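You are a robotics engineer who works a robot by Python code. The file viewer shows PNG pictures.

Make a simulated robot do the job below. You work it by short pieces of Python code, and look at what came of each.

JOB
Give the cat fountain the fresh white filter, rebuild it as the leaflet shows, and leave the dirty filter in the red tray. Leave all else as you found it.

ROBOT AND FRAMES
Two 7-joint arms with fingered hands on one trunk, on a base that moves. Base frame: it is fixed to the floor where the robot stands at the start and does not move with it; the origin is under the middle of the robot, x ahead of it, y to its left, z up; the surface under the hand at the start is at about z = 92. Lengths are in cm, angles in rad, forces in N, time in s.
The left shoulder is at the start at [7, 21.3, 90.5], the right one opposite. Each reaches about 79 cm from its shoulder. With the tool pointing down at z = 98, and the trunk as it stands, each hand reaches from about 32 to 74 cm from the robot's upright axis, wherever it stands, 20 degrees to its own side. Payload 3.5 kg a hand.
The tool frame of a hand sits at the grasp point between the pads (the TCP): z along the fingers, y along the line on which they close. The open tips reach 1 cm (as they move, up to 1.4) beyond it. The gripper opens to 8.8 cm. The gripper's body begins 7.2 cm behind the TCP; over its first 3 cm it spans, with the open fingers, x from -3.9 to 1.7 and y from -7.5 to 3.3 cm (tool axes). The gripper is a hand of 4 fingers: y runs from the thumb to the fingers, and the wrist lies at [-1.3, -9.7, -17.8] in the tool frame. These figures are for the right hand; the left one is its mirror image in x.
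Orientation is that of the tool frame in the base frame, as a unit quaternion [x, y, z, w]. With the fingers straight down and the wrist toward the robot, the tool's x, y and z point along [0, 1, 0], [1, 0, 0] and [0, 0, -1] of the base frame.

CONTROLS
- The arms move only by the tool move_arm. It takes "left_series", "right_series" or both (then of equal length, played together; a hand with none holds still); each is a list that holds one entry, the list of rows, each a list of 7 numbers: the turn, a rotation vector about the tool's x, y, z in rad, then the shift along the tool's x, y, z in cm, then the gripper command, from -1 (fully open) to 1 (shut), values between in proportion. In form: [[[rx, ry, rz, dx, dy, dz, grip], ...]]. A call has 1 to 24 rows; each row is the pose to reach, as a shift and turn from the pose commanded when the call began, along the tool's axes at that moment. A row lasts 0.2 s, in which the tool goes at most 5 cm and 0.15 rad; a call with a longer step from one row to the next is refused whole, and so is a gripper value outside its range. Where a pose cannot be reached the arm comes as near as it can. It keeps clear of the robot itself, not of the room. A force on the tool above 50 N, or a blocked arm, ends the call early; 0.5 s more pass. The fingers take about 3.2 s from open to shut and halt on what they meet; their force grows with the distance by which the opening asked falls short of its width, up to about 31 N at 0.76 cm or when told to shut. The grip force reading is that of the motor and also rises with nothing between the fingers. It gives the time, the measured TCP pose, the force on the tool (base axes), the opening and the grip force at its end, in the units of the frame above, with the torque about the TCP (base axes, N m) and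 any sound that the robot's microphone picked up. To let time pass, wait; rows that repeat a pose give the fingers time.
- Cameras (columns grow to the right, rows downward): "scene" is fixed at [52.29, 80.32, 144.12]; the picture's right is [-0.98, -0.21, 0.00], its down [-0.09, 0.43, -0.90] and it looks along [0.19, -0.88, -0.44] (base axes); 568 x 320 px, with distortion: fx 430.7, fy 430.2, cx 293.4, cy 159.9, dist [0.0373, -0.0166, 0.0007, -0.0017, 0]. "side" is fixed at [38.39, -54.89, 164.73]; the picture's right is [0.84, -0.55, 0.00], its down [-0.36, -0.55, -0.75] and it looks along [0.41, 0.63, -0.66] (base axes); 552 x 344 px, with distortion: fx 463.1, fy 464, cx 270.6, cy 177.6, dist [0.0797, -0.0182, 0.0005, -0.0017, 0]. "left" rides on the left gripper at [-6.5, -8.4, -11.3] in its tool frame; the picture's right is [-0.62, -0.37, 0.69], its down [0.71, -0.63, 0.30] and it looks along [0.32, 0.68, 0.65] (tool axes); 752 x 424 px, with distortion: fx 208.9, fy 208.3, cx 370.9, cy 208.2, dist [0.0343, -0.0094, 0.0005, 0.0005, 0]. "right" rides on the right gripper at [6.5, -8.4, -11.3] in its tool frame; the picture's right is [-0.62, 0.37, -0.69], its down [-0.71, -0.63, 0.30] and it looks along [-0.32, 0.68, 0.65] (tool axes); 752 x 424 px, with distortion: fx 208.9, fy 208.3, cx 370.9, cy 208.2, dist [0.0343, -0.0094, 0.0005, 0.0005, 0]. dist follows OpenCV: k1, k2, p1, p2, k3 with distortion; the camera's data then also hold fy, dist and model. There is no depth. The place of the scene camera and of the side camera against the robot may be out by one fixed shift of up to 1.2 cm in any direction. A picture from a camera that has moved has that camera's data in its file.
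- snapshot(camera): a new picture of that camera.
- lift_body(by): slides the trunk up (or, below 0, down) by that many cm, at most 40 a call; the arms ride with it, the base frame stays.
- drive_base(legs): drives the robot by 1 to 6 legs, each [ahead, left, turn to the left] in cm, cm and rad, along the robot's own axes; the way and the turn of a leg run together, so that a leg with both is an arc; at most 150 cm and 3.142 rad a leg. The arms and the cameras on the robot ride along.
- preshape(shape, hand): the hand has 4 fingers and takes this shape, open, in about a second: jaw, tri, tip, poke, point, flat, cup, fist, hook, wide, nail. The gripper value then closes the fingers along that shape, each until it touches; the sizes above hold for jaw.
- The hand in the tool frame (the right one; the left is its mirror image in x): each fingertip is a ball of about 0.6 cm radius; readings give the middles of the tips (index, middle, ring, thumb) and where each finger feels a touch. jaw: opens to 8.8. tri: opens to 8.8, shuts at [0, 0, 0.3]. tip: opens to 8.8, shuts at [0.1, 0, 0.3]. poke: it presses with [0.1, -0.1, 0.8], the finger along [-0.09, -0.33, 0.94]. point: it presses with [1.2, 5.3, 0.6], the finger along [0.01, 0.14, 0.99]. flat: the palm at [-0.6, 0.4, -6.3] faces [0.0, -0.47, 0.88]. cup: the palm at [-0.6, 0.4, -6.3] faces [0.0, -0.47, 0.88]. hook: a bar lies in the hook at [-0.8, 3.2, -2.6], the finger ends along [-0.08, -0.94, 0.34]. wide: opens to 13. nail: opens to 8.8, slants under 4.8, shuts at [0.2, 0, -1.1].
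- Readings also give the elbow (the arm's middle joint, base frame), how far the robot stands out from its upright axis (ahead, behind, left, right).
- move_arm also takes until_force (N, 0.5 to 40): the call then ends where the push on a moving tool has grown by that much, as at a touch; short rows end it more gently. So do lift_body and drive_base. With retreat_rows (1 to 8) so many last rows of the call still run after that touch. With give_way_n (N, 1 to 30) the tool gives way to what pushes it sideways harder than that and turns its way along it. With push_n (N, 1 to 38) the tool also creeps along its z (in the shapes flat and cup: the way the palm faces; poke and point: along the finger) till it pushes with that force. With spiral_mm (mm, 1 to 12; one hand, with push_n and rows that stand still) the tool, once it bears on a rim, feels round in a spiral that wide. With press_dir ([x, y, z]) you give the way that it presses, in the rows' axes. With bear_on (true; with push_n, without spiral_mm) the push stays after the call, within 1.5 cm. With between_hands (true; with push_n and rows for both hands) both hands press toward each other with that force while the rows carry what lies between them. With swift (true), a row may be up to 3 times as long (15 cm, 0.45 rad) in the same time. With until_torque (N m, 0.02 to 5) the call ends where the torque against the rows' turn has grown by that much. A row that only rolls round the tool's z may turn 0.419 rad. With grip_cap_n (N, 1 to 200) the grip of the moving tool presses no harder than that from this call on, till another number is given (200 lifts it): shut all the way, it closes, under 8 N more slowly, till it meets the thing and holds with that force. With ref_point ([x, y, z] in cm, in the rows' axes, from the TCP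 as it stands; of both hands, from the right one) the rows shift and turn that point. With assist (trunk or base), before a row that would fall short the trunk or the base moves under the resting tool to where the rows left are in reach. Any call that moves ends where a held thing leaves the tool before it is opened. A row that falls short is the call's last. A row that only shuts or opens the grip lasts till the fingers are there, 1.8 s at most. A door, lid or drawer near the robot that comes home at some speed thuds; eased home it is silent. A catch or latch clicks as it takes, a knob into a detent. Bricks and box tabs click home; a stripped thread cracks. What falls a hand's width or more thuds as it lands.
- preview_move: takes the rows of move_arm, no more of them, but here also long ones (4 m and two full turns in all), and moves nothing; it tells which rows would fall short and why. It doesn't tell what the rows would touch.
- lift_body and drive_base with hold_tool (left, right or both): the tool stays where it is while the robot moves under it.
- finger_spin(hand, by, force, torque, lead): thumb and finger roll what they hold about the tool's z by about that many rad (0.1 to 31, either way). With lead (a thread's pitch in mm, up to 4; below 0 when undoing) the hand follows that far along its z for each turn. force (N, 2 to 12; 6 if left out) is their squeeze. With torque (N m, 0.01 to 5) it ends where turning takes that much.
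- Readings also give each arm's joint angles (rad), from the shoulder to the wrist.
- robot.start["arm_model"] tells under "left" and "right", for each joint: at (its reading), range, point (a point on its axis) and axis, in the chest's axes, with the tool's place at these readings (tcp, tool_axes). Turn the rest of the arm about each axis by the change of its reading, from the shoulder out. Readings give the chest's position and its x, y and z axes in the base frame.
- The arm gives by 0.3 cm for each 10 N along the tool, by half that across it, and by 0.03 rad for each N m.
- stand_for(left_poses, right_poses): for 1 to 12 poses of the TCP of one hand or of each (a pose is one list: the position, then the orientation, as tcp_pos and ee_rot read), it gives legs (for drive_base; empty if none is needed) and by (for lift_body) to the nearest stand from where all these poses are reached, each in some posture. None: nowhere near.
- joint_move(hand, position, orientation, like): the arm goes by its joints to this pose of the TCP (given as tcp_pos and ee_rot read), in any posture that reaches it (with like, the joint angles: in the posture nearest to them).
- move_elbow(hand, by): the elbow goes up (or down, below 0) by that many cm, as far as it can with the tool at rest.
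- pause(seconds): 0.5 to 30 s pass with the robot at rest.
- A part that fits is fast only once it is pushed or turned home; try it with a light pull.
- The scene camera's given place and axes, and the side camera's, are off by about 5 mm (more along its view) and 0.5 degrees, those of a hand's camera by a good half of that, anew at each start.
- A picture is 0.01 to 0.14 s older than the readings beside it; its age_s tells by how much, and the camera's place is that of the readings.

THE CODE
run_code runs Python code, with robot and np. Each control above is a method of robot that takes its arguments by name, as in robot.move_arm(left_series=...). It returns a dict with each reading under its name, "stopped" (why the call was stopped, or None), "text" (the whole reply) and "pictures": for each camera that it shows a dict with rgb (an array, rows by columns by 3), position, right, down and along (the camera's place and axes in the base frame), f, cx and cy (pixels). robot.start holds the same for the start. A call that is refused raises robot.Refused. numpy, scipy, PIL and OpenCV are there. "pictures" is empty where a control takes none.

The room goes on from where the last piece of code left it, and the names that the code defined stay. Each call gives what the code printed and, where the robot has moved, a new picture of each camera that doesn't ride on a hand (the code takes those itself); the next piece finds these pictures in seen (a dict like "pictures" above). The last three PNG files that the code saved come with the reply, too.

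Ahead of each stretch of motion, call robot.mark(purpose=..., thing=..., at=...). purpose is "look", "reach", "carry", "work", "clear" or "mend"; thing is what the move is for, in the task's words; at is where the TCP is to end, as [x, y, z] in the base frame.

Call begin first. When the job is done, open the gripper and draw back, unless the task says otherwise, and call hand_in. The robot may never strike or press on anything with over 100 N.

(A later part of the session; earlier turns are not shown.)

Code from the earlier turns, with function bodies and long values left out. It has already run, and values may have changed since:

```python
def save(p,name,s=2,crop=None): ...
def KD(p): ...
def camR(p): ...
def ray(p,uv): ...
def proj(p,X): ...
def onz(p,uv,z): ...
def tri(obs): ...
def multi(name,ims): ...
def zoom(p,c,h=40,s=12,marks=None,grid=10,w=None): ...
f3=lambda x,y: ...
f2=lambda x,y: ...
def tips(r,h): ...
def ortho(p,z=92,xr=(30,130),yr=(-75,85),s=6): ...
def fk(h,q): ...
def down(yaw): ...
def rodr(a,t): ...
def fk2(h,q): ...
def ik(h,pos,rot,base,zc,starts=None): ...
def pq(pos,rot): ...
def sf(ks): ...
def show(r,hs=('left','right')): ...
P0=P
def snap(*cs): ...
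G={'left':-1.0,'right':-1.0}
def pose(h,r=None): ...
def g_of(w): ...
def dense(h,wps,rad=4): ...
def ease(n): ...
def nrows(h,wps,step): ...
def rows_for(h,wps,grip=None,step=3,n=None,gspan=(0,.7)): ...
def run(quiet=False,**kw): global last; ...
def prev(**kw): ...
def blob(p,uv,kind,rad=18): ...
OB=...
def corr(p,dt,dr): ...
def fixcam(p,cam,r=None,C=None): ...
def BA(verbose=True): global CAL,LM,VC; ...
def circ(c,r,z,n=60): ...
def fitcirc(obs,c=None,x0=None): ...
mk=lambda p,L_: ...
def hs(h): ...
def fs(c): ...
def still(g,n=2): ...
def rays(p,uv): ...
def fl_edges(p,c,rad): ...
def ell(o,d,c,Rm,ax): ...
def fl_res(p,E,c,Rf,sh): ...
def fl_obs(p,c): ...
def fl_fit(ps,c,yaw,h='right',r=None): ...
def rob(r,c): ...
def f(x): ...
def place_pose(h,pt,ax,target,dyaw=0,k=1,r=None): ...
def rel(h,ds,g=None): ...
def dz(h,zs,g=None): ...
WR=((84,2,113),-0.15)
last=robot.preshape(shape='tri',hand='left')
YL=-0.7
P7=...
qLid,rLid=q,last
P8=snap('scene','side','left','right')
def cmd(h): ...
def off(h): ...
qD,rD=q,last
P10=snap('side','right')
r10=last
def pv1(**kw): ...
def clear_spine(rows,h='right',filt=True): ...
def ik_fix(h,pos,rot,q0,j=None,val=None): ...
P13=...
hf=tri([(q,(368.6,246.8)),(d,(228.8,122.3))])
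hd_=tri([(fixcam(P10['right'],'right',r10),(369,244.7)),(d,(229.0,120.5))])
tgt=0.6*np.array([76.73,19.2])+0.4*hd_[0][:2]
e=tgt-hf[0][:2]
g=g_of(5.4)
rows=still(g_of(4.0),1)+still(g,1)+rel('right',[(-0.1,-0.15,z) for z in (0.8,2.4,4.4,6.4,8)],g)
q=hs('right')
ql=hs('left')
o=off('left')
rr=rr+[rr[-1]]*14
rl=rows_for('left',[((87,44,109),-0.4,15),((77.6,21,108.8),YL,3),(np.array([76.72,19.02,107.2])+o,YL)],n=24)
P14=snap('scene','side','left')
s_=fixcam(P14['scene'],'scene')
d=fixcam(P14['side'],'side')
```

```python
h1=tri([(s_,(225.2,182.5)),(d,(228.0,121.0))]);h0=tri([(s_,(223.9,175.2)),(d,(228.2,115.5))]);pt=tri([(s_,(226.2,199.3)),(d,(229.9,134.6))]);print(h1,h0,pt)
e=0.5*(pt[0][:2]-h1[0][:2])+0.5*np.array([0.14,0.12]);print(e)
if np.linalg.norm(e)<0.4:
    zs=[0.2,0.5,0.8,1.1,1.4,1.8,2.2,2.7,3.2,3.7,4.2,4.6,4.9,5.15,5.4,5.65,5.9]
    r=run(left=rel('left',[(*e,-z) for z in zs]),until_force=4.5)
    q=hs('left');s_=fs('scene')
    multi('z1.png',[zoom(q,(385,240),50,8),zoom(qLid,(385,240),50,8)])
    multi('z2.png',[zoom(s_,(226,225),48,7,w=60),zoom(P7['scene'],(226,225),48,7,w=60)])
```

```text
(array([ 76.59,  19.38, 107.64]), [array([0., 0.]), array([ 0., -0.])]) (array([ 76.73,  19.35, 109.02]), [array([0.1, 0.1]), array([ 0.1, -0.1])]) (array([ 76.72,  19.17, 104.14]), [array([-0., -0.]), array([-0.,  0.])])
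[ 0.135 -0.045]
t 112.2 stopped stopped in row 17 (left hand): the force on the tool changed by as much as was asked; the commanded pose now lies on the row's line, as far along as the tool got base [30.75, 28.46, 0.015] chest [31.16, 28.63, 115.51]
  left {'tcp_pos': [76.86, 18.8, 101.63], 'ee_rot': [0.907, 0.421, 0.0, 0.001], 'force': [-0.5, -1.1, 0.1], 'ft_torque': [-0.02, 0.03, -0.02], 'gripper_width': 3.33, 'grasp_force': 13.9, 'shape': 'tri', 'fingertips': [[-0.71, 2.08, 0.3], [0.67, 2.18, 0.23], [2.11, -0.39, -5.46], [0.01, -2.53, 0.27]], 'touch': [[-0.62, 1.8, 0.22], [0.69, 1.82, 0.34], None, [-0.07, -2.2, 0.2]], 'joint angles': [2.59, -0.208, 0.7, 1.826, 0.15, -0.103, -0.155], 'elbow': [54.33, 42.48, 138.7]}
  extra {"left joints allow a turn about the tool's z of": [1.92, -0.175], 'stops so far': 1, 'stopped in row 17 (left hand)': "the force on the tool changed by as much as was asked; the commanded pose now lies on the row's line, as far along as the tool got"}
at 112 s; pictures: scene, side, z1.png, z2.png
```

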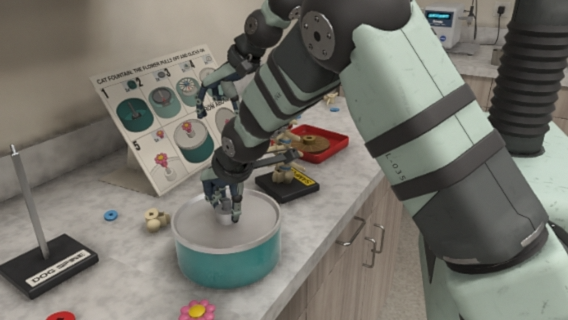

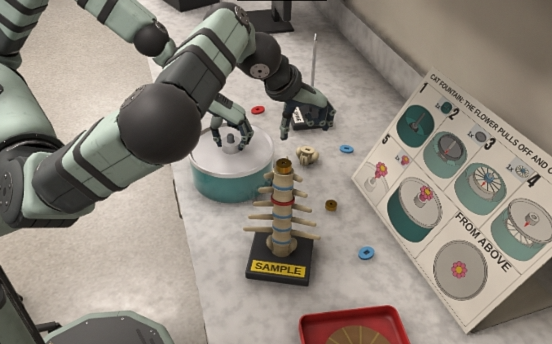

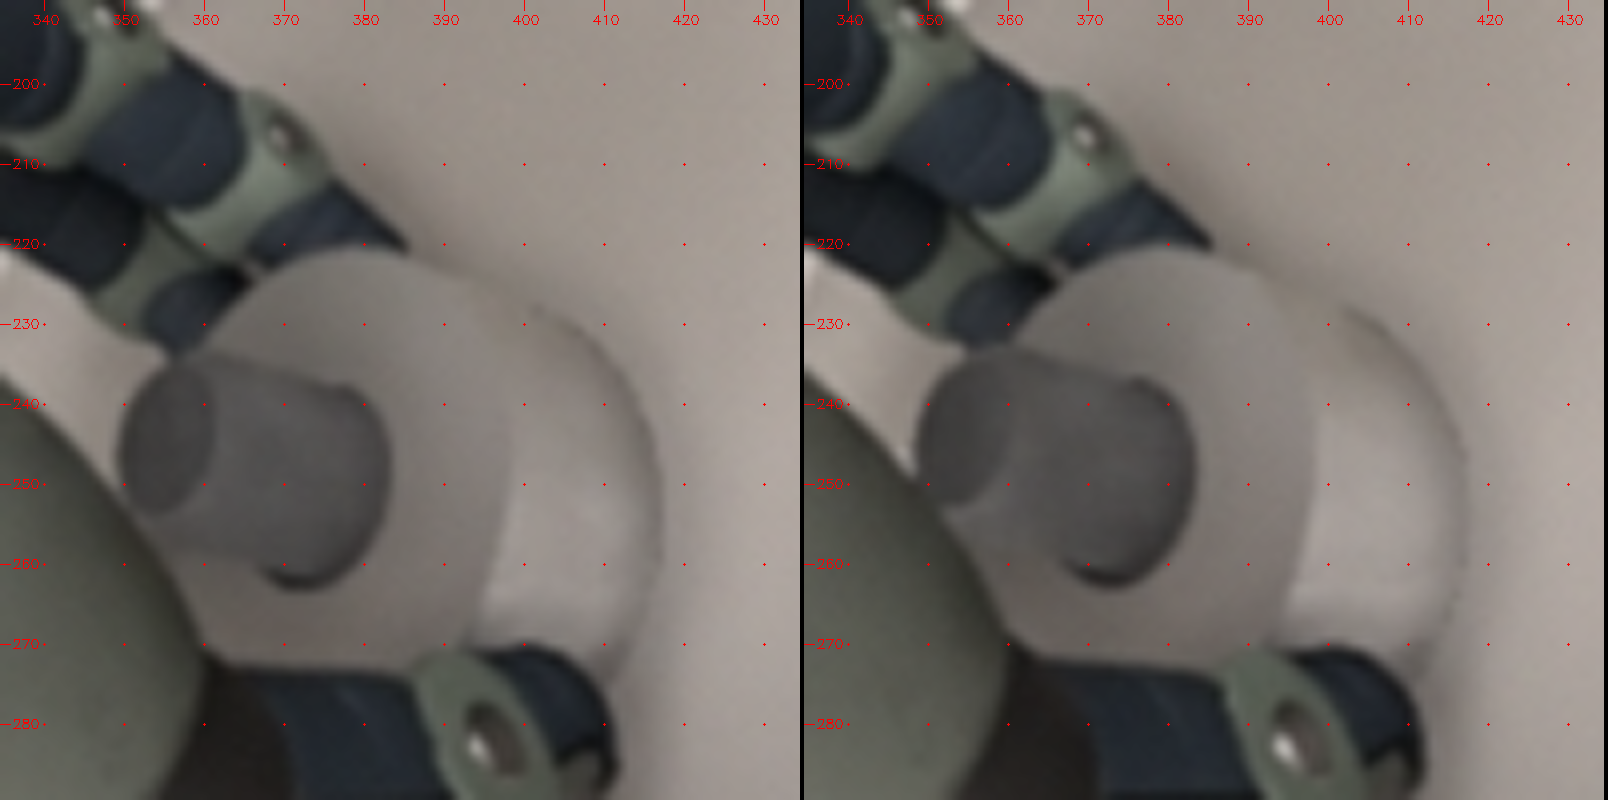

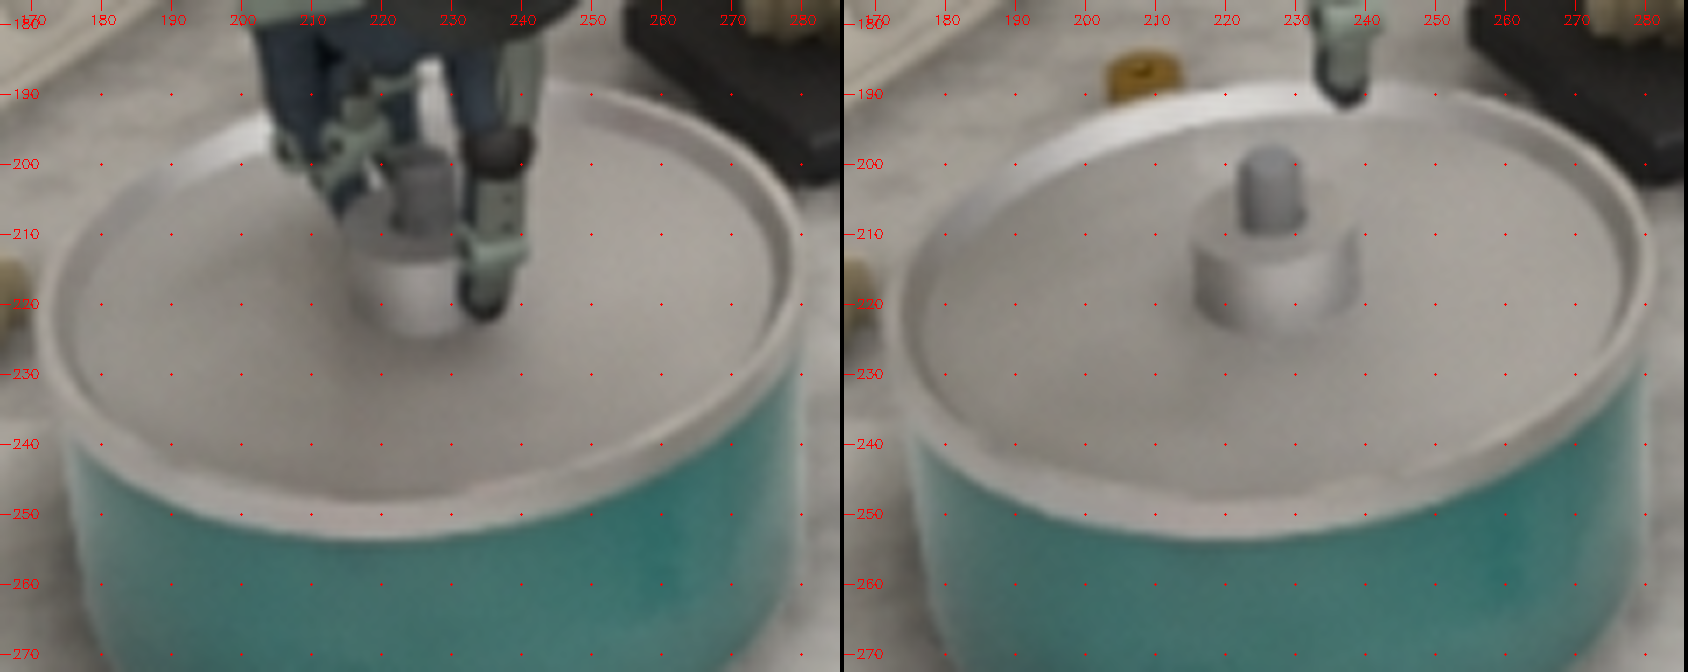

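```python
FC=np.array([75.87,36.17]);YF2=np.radians(38.5-22.5-45)
p,_=pose('left');g=g_of(6.0);G['left']=g
path=rows_for('left',[(p+[0,0,6.3],YL,3),((*FC,107),YF2,5),((*FC,99.5),YF2)],grip=g_of(7.2),step=2.3)
test=rows_for('left',[(p+[0,0,6.3],YL,3),((*FC,107),YF2,5),((*FC,94.7),YF2)],grip=g_of(7.2),step=2.3)
G['left']=1.0
t=pv1(left=test);print(t)
if t.startswith('every'):
    robot.mark(purpose='clear',thing='lid',at=[76.8,18.8,107])
    r=run(left=still(g_of(4.5),1)+still(g,1),quiet=True)
    robot.mark(purpose='reach',thing='flower',at=[75.9,36.2,94.8])
    r=run(left=path)
    P15=snap('scene','side','left');r15=last
    q=fixcam(P15['left'],'left',last);s_=fixcam(P15['scene'],'scene')
    F=fl_fit([q],np.r_[FC,94.5],np.radians(38.5),'left')
    print(tri([(p_,blob(p_,proj(p_,(*FC,95))[0],'yellow')) for p_ in (fixcam(P14['scene'],'scene'),fixcam(P13['side'],'side'))]))
    multi('z1.png',[zoom(q,proj(q,(*FC,94.5))[0],50,8,marks=F['O'][0][2]+mk(q,[(FC,2.74,94.5)])),zoom(s_,(200,285),35,11,marks=list(proj(s_,tips(last,'left'))))])
```

```text
every row is in reach
t 117.5 stopped None base [30.75, 28.46, 0.015] chest [31.17, 28.71, 115.51]
  left {'tcp_pos': [75.82, 36.39, 99.68], 'ee_rot': [0.861, 0.508, 0.001, 0.0], 'force': [-0.8, 0.3, 0.8], 'ft_torque': [0.0, -0.02, -0.01], 'gripper_width': 7.01, 'grasp_force': 0.1, 'shape': 'tri', 'fingertips': [[-0.78, 4.22, 0.23], [0.65, 4.21, 0.31], [2.07, -0.6, -4.63], [-0.01, -4.19, 0.18]], 'joint angles': [2.672, 0.145, 0.426, 2.224, 0.134, 0.108, -0.325], 'elbow': [52.7, 53.19, 140.67]}
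  extra {"left joints allow a turn about the tool's z of": [3.142, -1.047], 'stops so far': 1}
flower c [75.72 35.94 94.67] axis [-0.022  0.003  1.   ] yaw 38.4 bottom [75.78 35.93 92.08] in tool: c [-0.45  0.13  5.01] bot [-0.44  0.18  7.6 ] res 0.12
(array([75.79, 36.16, 94.95]), [array([-0.1, -0.1]), array([-0.1,  0.1])])
at 118 s; pictures: scene, side, z1.png
```

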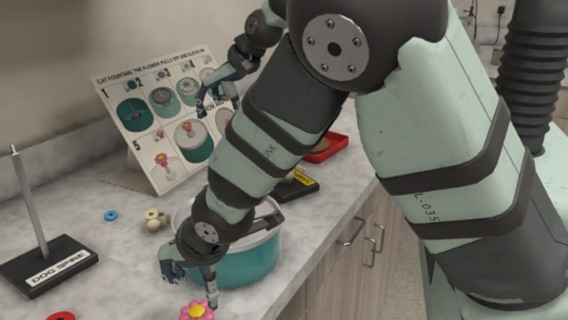

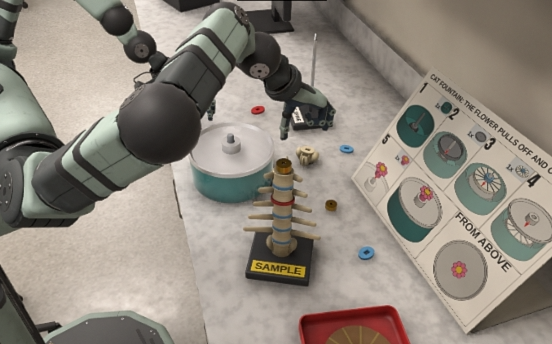

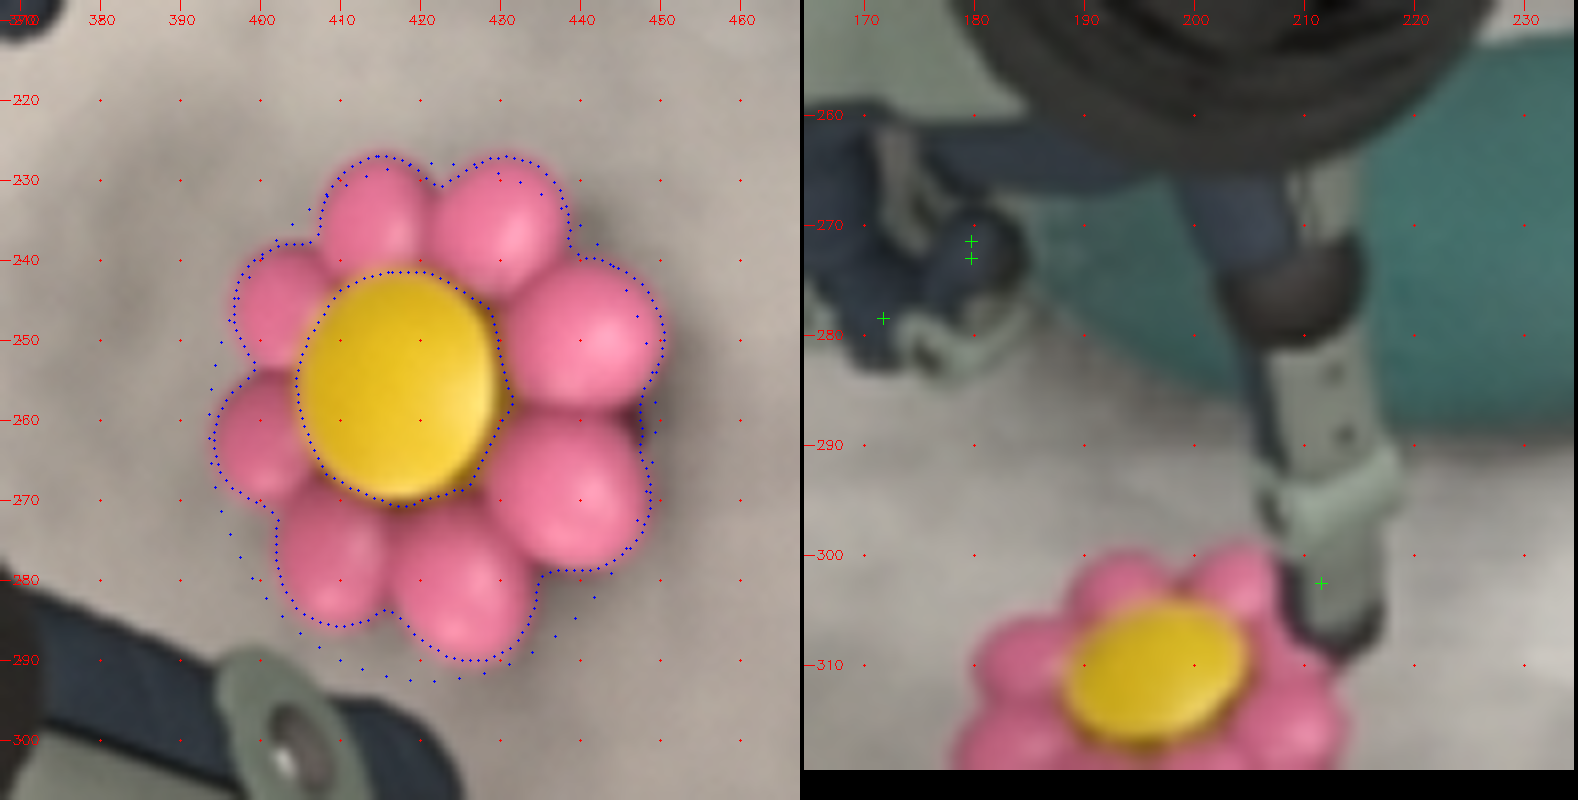

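```python
o=off('left');T=np.array([75.77,35.97,94.88]);print(o)
r=run(left=rows_for('left',[(T+o*0.5+[0,0,2.5],YF2,1.5),(T+o*0.5,YF2)],step=1.2))
q=hs('left');s_=fs('scene')
F=fl_fit([q],np.r_[FC,94.5],np.radians(38.5),'left')
multi('z1.png',[zoom(q,(380,245),55,8,marks=list(proj(q,tips(last,'left')))),zoom(s_,(195,300),35,11,marks=list(proj(s_,tips(last,'left'))))])
```

```text
[-0.02683478  0.02131002  0.10925455]
t 119.2 stopped None base [30.75, 28.46, 0.015] chest [31.18, 28.7, 115.51]
  left {'tcp_pos': [75.71, 35.8, 94.86], 'ee_rot': [0.861, 0.508, 0.001, 0.0], 'force': [-0.7, -0.1, -0.6], 'ft_torque': [0.0, 0.01, 0.0], 'gripper_width': 7.01, 'grasp_force': 0.1, 'shape': 'tri', 'fingertips': [[-0.78, 4.22, 0.23], [0.65, 4.21, 0.31], [2.07, -0.6, -4.63], [-0.01, -4.19, 0.18]], 'joint angles': [2.525, 0.099, 0.414, 2.22, 0.117, 0.26, -0.339], 'elbow': [56.35, 52.03, 138.27]}
  extra {"left joints allow a turn about the tool's z of": [2.967, -0.698], 'stops so far': 1}
flower c [75.71 35.9  94.52] axis [-0.024  0.003  1.   ] yaw 38.7 bottom [75.77 35.89 91.93] in tool: c [ 0.09 -0.05  0.34] bot [0.1  0.01 2.93] res 0.19
at 119 s; pictures: scene, side, z1.png
```

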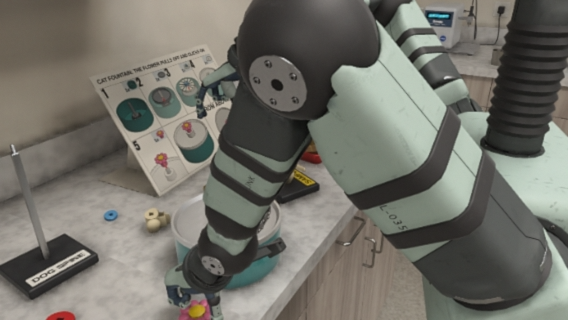

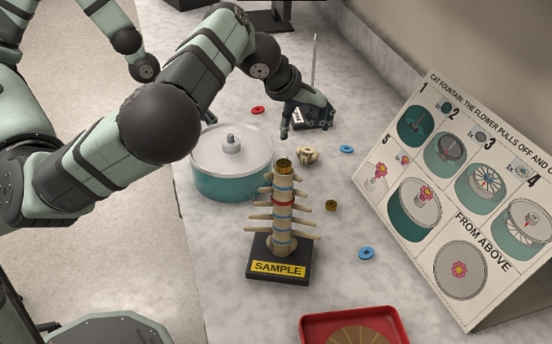

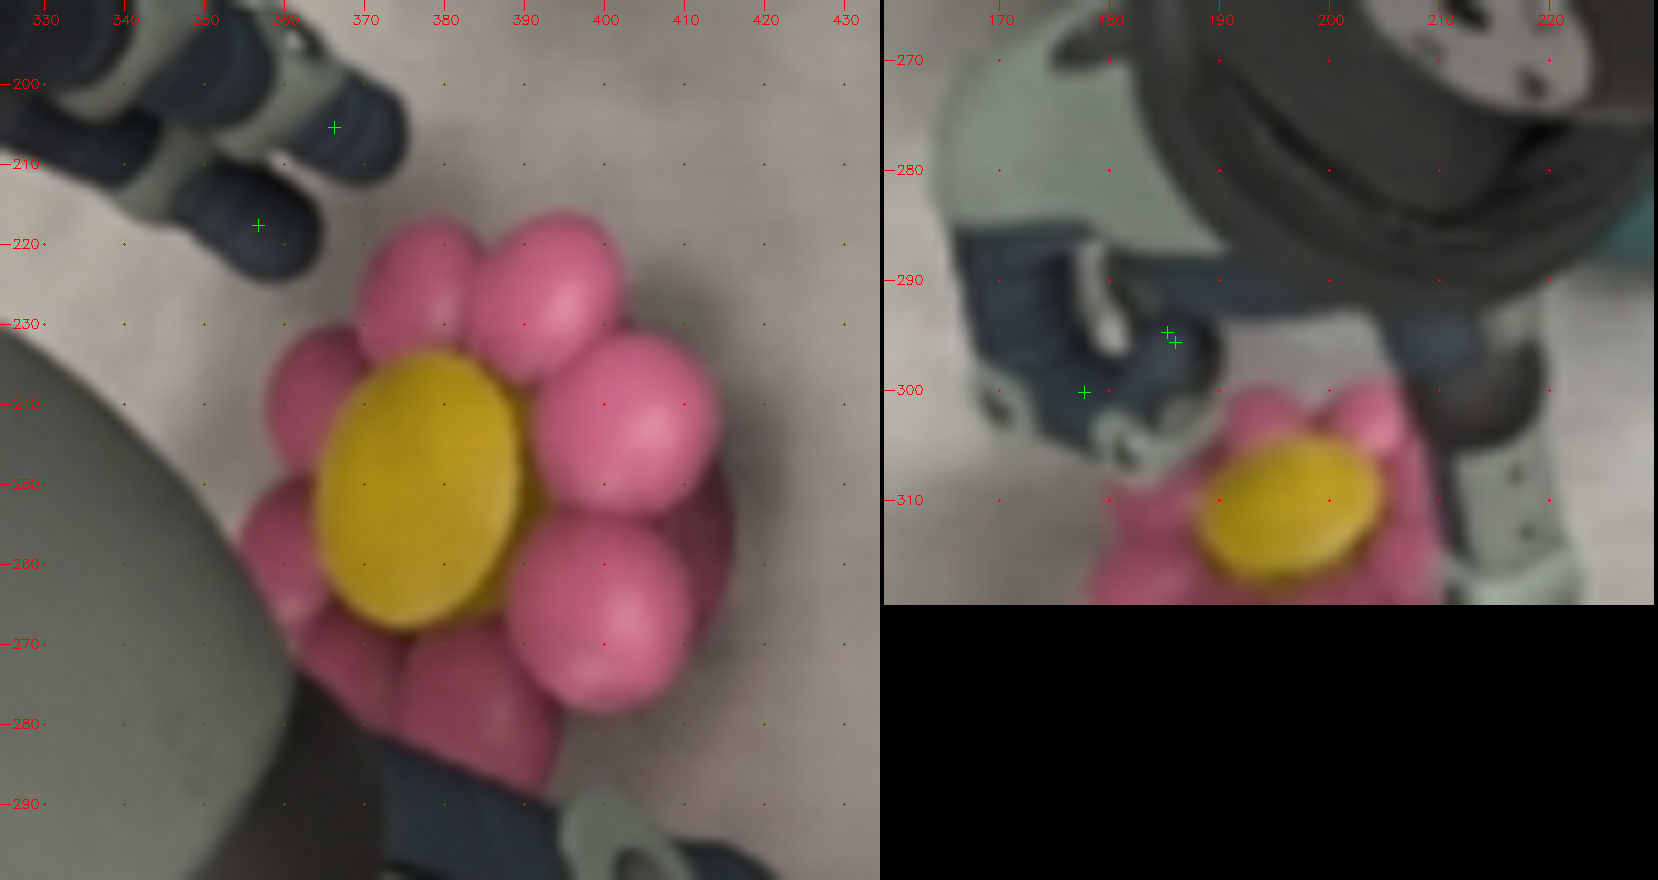

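```python
r=run(left=still(1,2),grip_cap_n=7)
q=hs('left')
F=fl_fit([q],np.r_[FC,94.5],np.radians(38.5),'left')
multi('z1.png',[zoom(q,(380,245),55,8,marks=list(proj(q,tips(last,'left'))))])
```

```text
t 121.1 stopped None base [30.75, 28.46, 0.015] chest [31.19, 28.7, 115.51]
  left {'tcp_pos': [75.75, 35.79, 94.85], 'ee_rot': [0.861, 0.508, 0.001, 0.0], 'force': [0.1, 0.1, -0.1], 'mean force': [0.17, 0.01, -0.07], 'ft_torque': [-0.04, -0.02, 0.01], 'gripper_width': 4.55, 'grasp_force': 7.4, 'shape': 'tri', 'fingertips': [[-0.7, 2.97, 0.41], [0.66, 2.89, 0.31], [2.11, -0.61, -5.17], [0.0, -2.93, 0.37]], 'touch': [[-0.69, 2.63, 0.23], [0.8, 2.55, 0.24], None, [-0.16, -2.47, 0.25]], 'joint angles': [2.525, 0.099, 0.412, 2.218, 0.117, 0.258, -0.34], 'elbow': [56.35, 52.03, 138.27]}
  extra {"left joints allow a turn about the tool's z of": [2.967, -0.698], 'stops so far': 1}
flower c [75.63 35.88 94.52] axis [-0.038  0.001  0.999] yaw 41.2 bottom [75.73 35.88 91.93] in tool: c [ 0.03 -0.15  0.33] bot [ 0.07 -0.06  2.92] res 0.24
at 121 s; pictures: scene, side, z1.png
```

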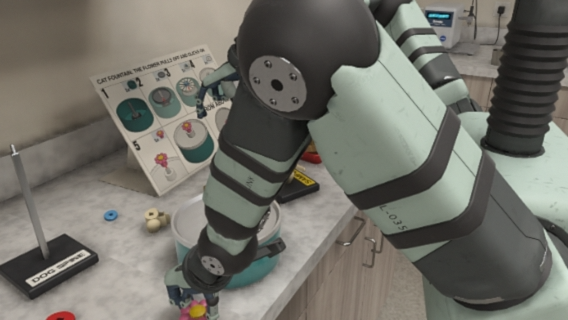

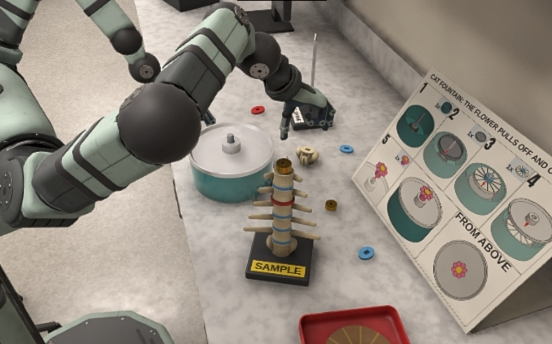

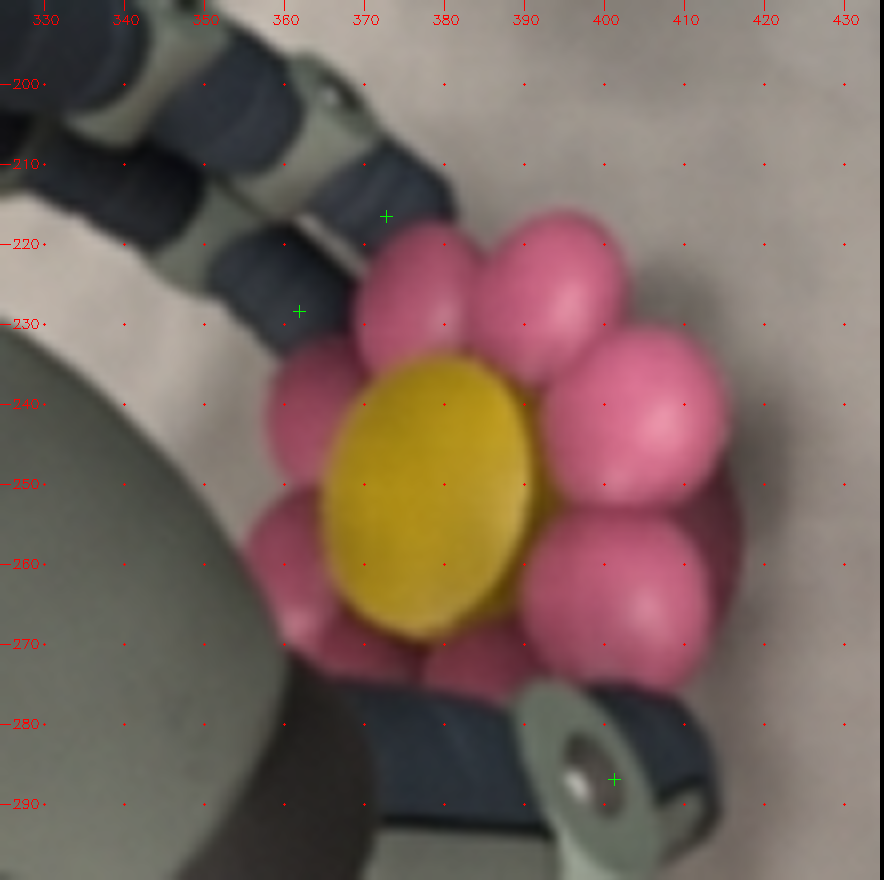

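```python
robot.mark(purpose='carry',thing='flower (onto the post)',at=[76.7,18.9,105.3])
p,_=pose('left');o=off('left');YF3=-0.66
rows=rows_for('left',[((p[0]+0.3,p[1],109.5),YF2,6),((76.7,20,109.5),YF3,2.5),(np.array([76.73,18.9,108.2])+o,YF3)],step=2.0)
t=pv1(left=rows);print(t,len(rows))
if t.startswith('every'):
    r=run(left=rows)
    P16=snap('scene','side','left');r16=last
    q=fixcam(P16['left'],'left',last);s_=fixcam(P16['scene'],'scene');d=fixcam(P16['side'],'side')
    F=fl_fit([q],pose('left')[0]-[0,0,.33],np.radians(32),'left')
    F2=fl_fit([s_,d],pose('left')[0]-[0,0,.33],np.radians(32),'left')
    axl=lambda p_:proj(p_,[(76.72,19.17,z) for z in np.arange(102.4,110,.4)])
    multi('z1.png',[zoom(s_,(226,192),25,16,marks=[axl(s_)]),zoom(d,(230,127),25,16,marks=[axl(d)])])
    multi('z2.png',[zoom(q,(400,250),55,8)])
```

```text
every row is in reach 18
t 125.2 stopped None base [30.75, 28.46, 0.015] chest [31.19, 28.66, 115.51]
  left {'tcp_pos': [76.72, 19.08, 108.16], 'ee_rot': [0.897, 0.441, -0.001, -0.003], 'force': [-0.4, -0.5, -0.7], 'ft_torque': [0.02, -0.01, 0.02], 'gripper_width': 4.48, 'grasp_force': 6.8, 'shape': 'tri', 'fingertips': [[-0.8, 2.82, 0.31], [0.66, 2.89, 0.31], [2.16, -0.35, -5.52], [0.0, -2.93, 0.37]], 'touch': [[-0.64, 2.6, 0.18], [0.82, 2.54, 0.12], None, [-0.02, -2.47, 0.34]], 'joint angles': [2.709, -0.145, 0.766, 1.777, 0.215, -0.288, -0.12], 'elbow': [51.41, 44.08, 140.52]}
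  extra {"left joints allow a turn about the tool's z of": [1.745, -0.349], 'stops so far': 1}
flower c [ 76.57  19.12 107.99] axis [-0.026  0.019  0.999] yaw 31.9 bottom [ 76.64  19.07 105.4 ] in tool: c [-0.06 -0.14  0.17] bot [-0.06 -0.04  2.76] res 0.17
flower c [ 76.68  19.36 107.97] axis [0.027 0.052 0.998] yaw 32.8 bottom [ 76.61  19.22 105.39] in tool: c [ 0.19 -0.2   0.19] bot [ 0.04 -0.16  2.77] res 0.43
at 125 s; pictures: scene, side, z1.png, z2.png
```

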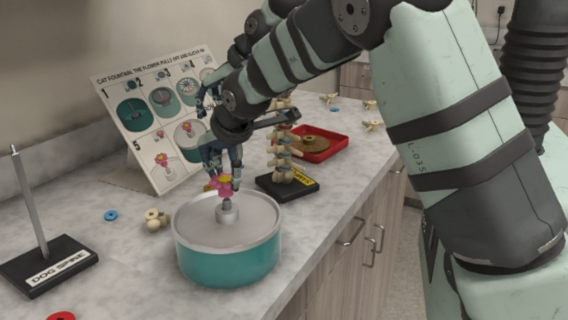

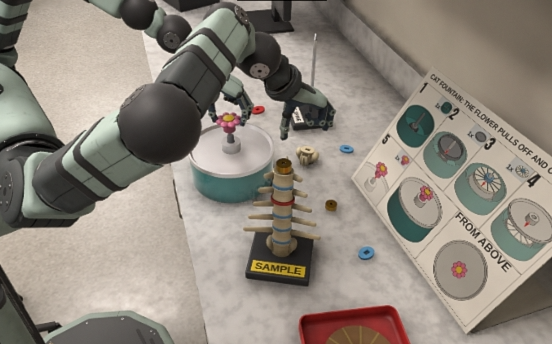

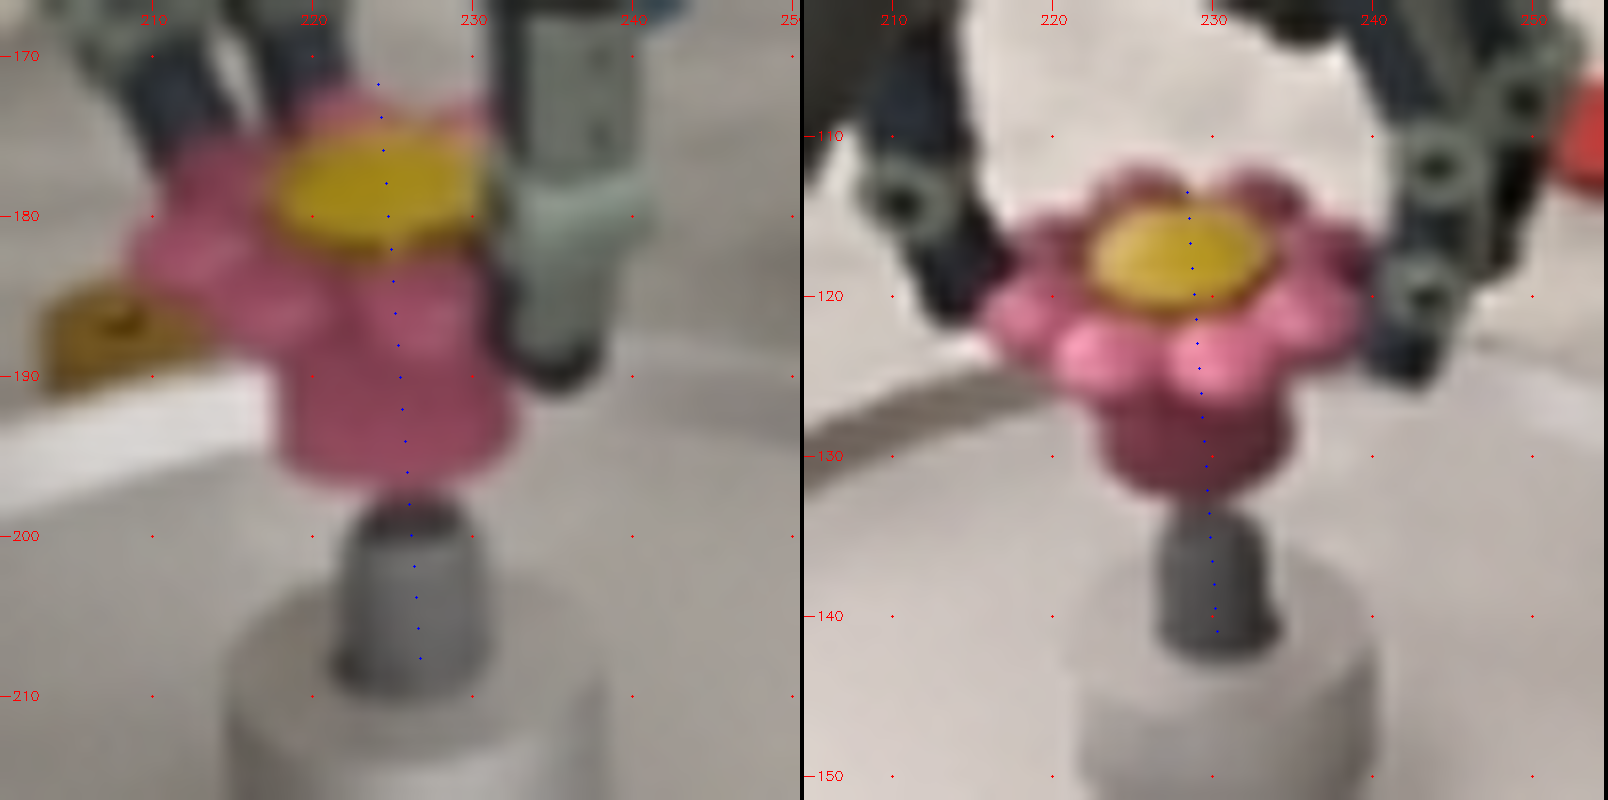

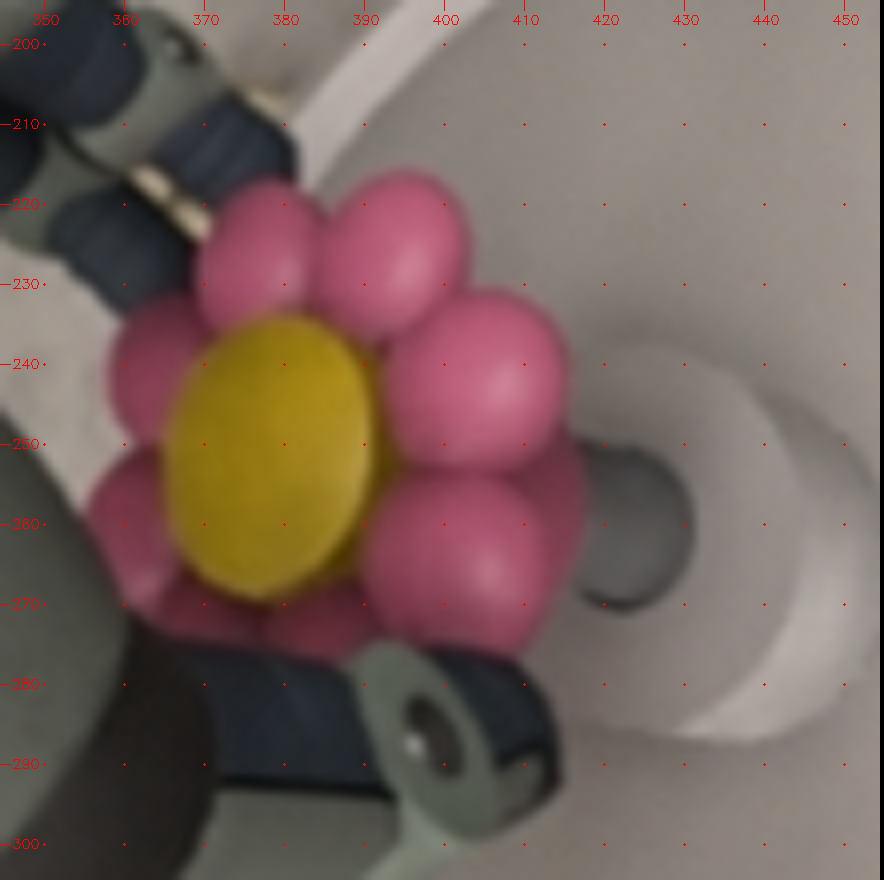

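```python
e=(0.03,-0.11)
zs=[0.2,0.5,0.8,1.05,1.3,1.55,1.8,2.05,2.3,2.5,2.7,2.9,3.1,3.3]
r=run(left=rel('left',[(*e,-z) for z in zs]),until_force=4)
def look_fl():
    global q,s_,d,F,F2
    q=hs('left');s_=fs('scene');d=fs('side')
    c=np.r_[76.7,19.15,105.1]
    F=fl_fit([q],c,np.radians(32),'left');F2=fl_fit([s_,d],c,np.radians(32),'left')
    print('yellow side',blob(d,(229.2,128.6),'yellow'),'orig',OB['flower']['D'])
    multi('z1.png',[zoom(s_,(226,202),25,16),zoom(P0['scene'],(226,202),25,16)])
    multi('z2.png',[zoom(d,(230,135),25,16),zoom(P0['side'],(230,135),25,16)])
    multi('z3.png',[zoom(q,(400,250),55,8)])
look_fl()
```

```text
t 128.8 stopped stopped in row 14 (left hand): the force on the tool changed by as much as was asked; the commanded pose now lies on the row's line, as far along as the tool got base [30.75, 28.46, 0.015] chest [31.17, 28.67, 115.51]
  left {'tcp_pos': [76.72, 18.85, 105.37], 'ee_rot': [0.897, 0.441, -0.001, -0.003], 'force': [-0.8, 1.1, -0.7], 'ft_torque': [-0.01, 0.05, -0.03], 'gripper_width': 4.48, 'grasp_force': 6.6, 'shape': 'tri', 'fingertips': [[-0.8, 2.82, 0.31], [0.66, 2.89, 0.31], [2.16, -0.35, -5.52], [0.0, -2.93, 0.37]], 'touch': [[-0.61, 2.53, 0.26], [0.72, 2.44, 0.18], None, [-0.02, -2.48, 0.24]], 'joint angles': [2.656, -0.178, 0.75, 1.799, 0.209, -0.204, -0.115], 'elbow': [52.8, 43.43, 139.94]}
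  extra {"left joints allow a turn about the tool's z of": [1.745, -0.349], 'heard': 'snap', 'stops so far': 1, 'stopped in row 14 (left hand)': "the force on the tool changed by as much as was asked; the commanded pose now lies on the row's line, as far along as the tool got"}
flower c [ 76.37  18.78 105.04] axis [-0.025  0.014  1.   ] yaw 32.1 bottom [ 76.43  18.74 102.45] in tool: c [-0.27 -0.23  0.33] bot [-0.26 -0.14  2.92] res 0.21
flower c [ 76.66  19.26 104.97] axis [ 0.014 -0.008  1.   ] yaw 31.8 bottom [ 76.62  19.28 102.38] in tool: c [ 0.29 -0.3   0.4 ] bot [ 0.28 -0.32  2.99] res 0.29
yellow side (np.float64(229.8597917742213), np.float64(129.86125451729478)) orig (np.float64(229.68122807017545), np.float64(130.07657894736843))
at 129 s; pictures: scene, side, z1.png, z2.png, z3.png
```

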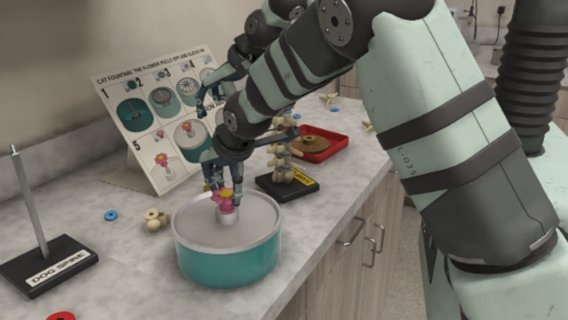

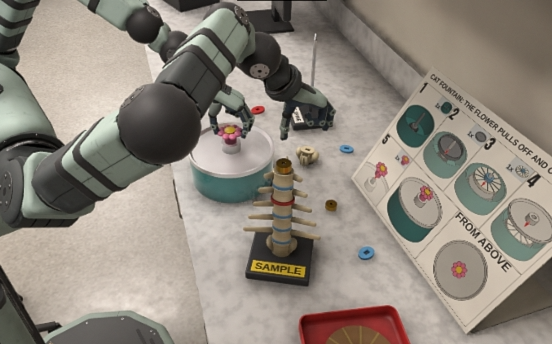

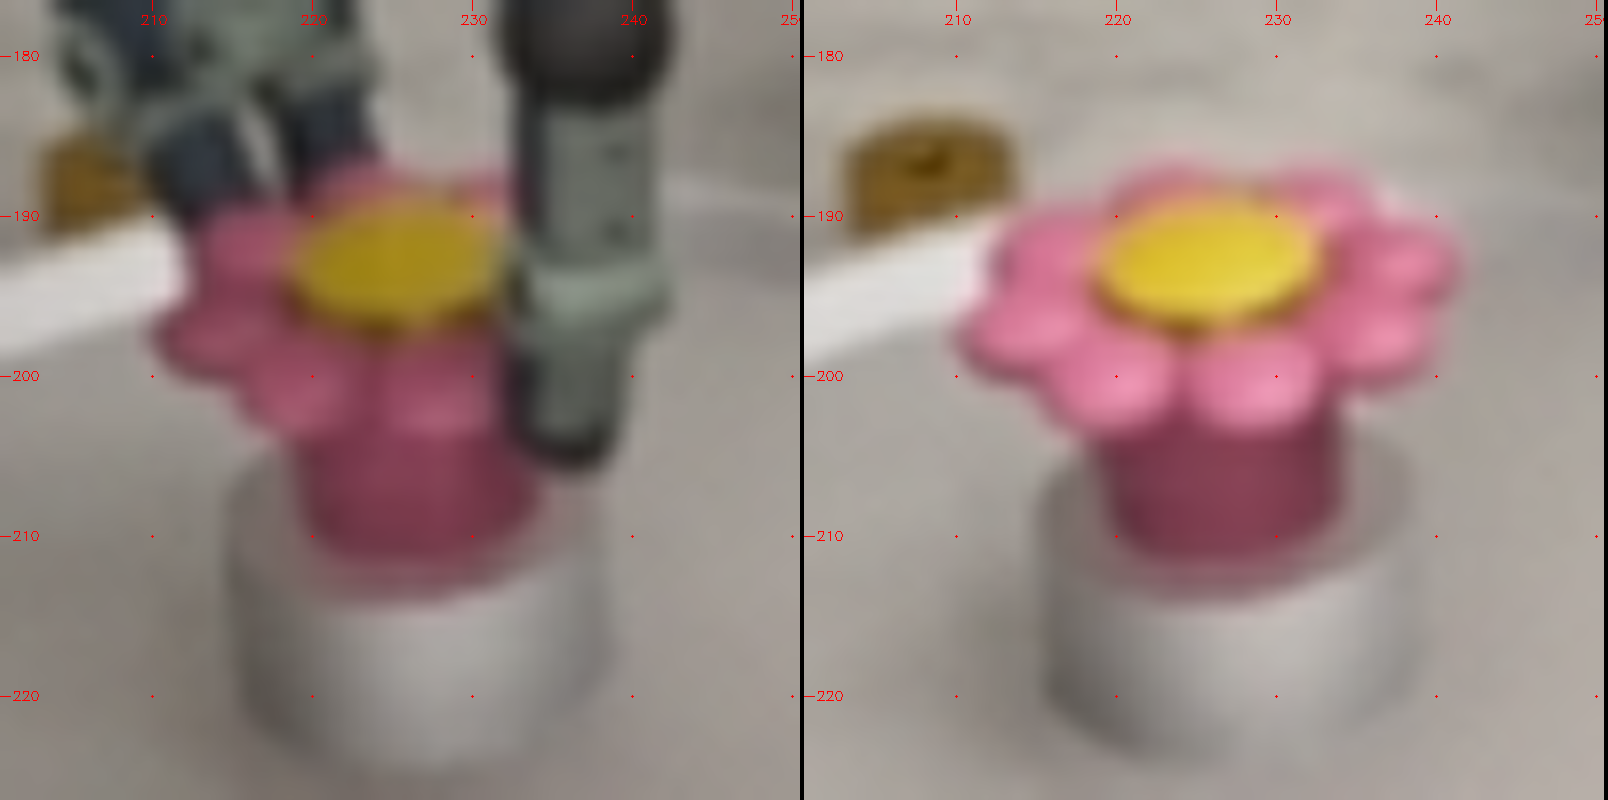

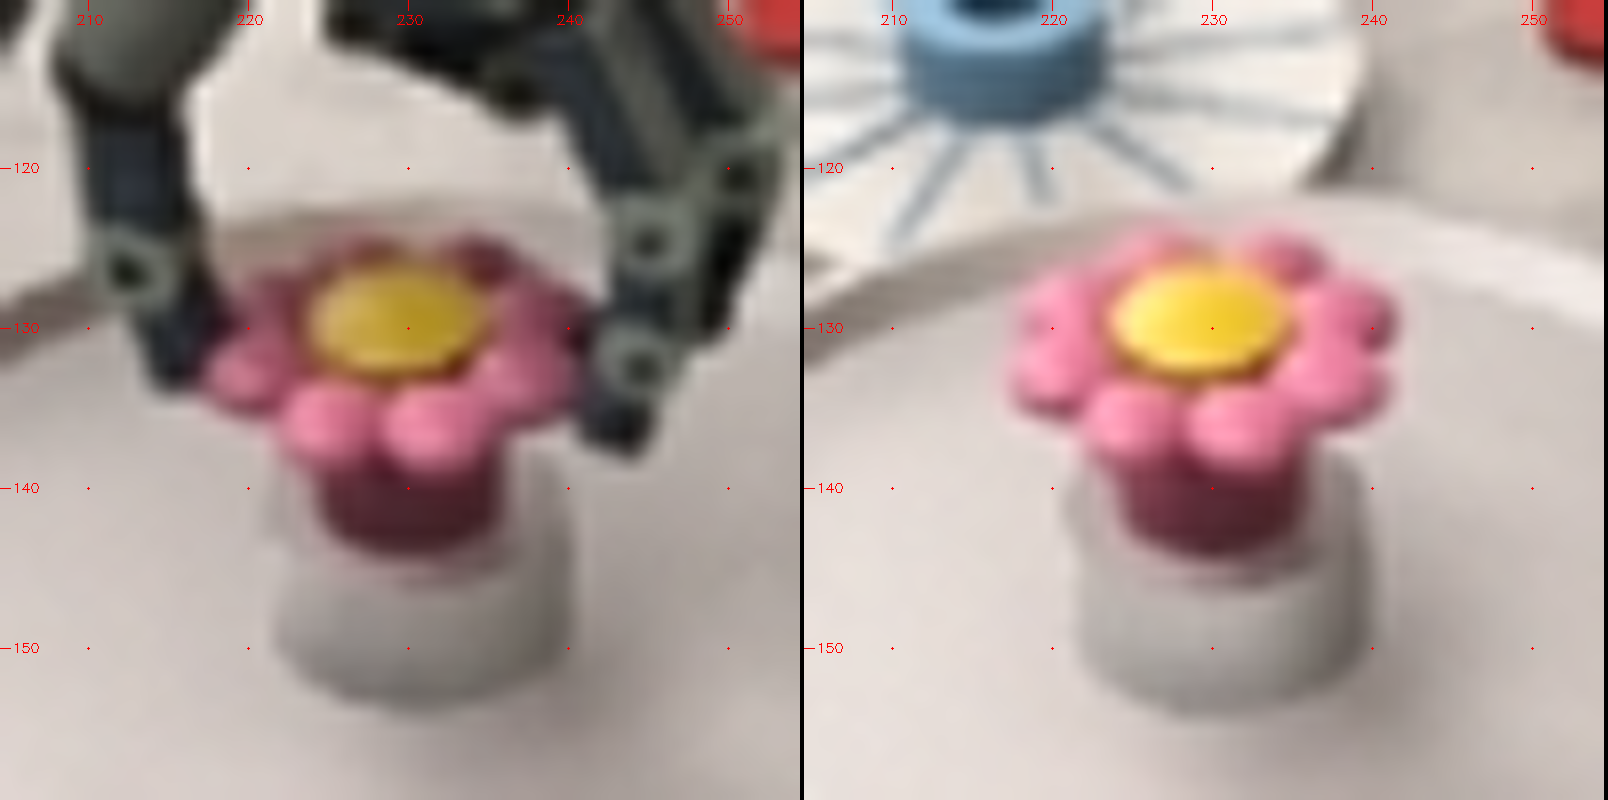

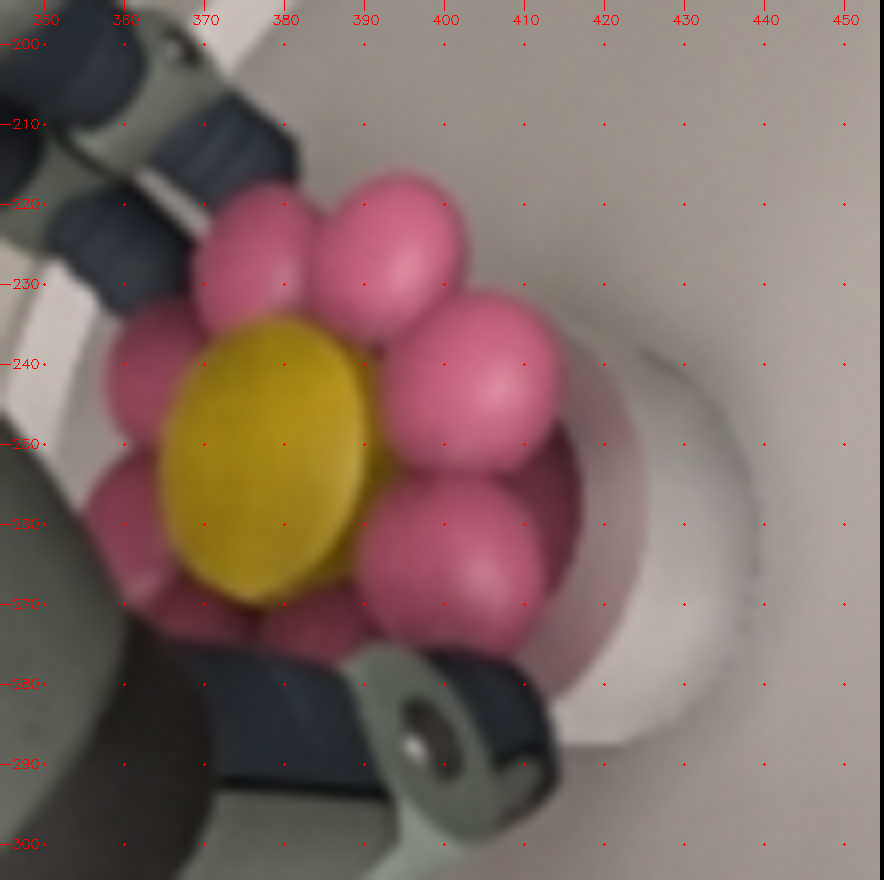

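```python
robot.mark(purpose='work',thing='flower (light pull to check that it has clicked on)',at=[76.7,18.9,105.5])
r=run(left=dz('left',np.arange(1,11)*0.03),until_force=1.5)
d=fs('side');print('yellow side',blob(d,(229.2,129.2),'yellow'))
```

```text
t 130.1 stopped stopped in row 4 (left hand): the force on the tool changed by as much as was asked; the commanded pose now lies on the row's line, as far along as the tool got base [30.75, 28.46, 0.015] chest [31.22, 28.67, 115.51]
  left {'tcp_pos': [76.67, 18.84, 105.4], 'ee_rot': [0.898, 0.441, -0.001, -0.003], 'force': [1.3, 1.3, -0.6], 'ft_torque': [0.0, 0.04, -0.03], 'gripper_width': 4.47, 'grasp_force': 6.9, 'shape': 'tri', 'fingertips': [[-0.8, 2.82, 0.31], [0.81, 2.9, 0.32], [2.16, -0.35, -5.52], [0.0, -2.93, 0.37]], 'touch': [[-0.66, 2.61, 0.3], [0.96, 2.51, 0.26], None, [-0.09, -2.55, 0.15]], 'joint angles': [2.66, -0.176, 0.752, 1.805, 0.211, -0.202, -0.113], 'elbow': [52.64, 43.32, 140.09]}
  extra {"left joints allow a turn about the tool's z of": [1.745, -0.349], 'stops so far': 1, 'stopped in row 4 (left hand)': "the force on the tool changed by as much as was asked; the commanded pose now lies on the row's line, as far along as the tool got"}
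yellow side (np.float64(229.87914937759336), np.float64(129.8783713692946))
at 130 s; pictures: scene, side
```

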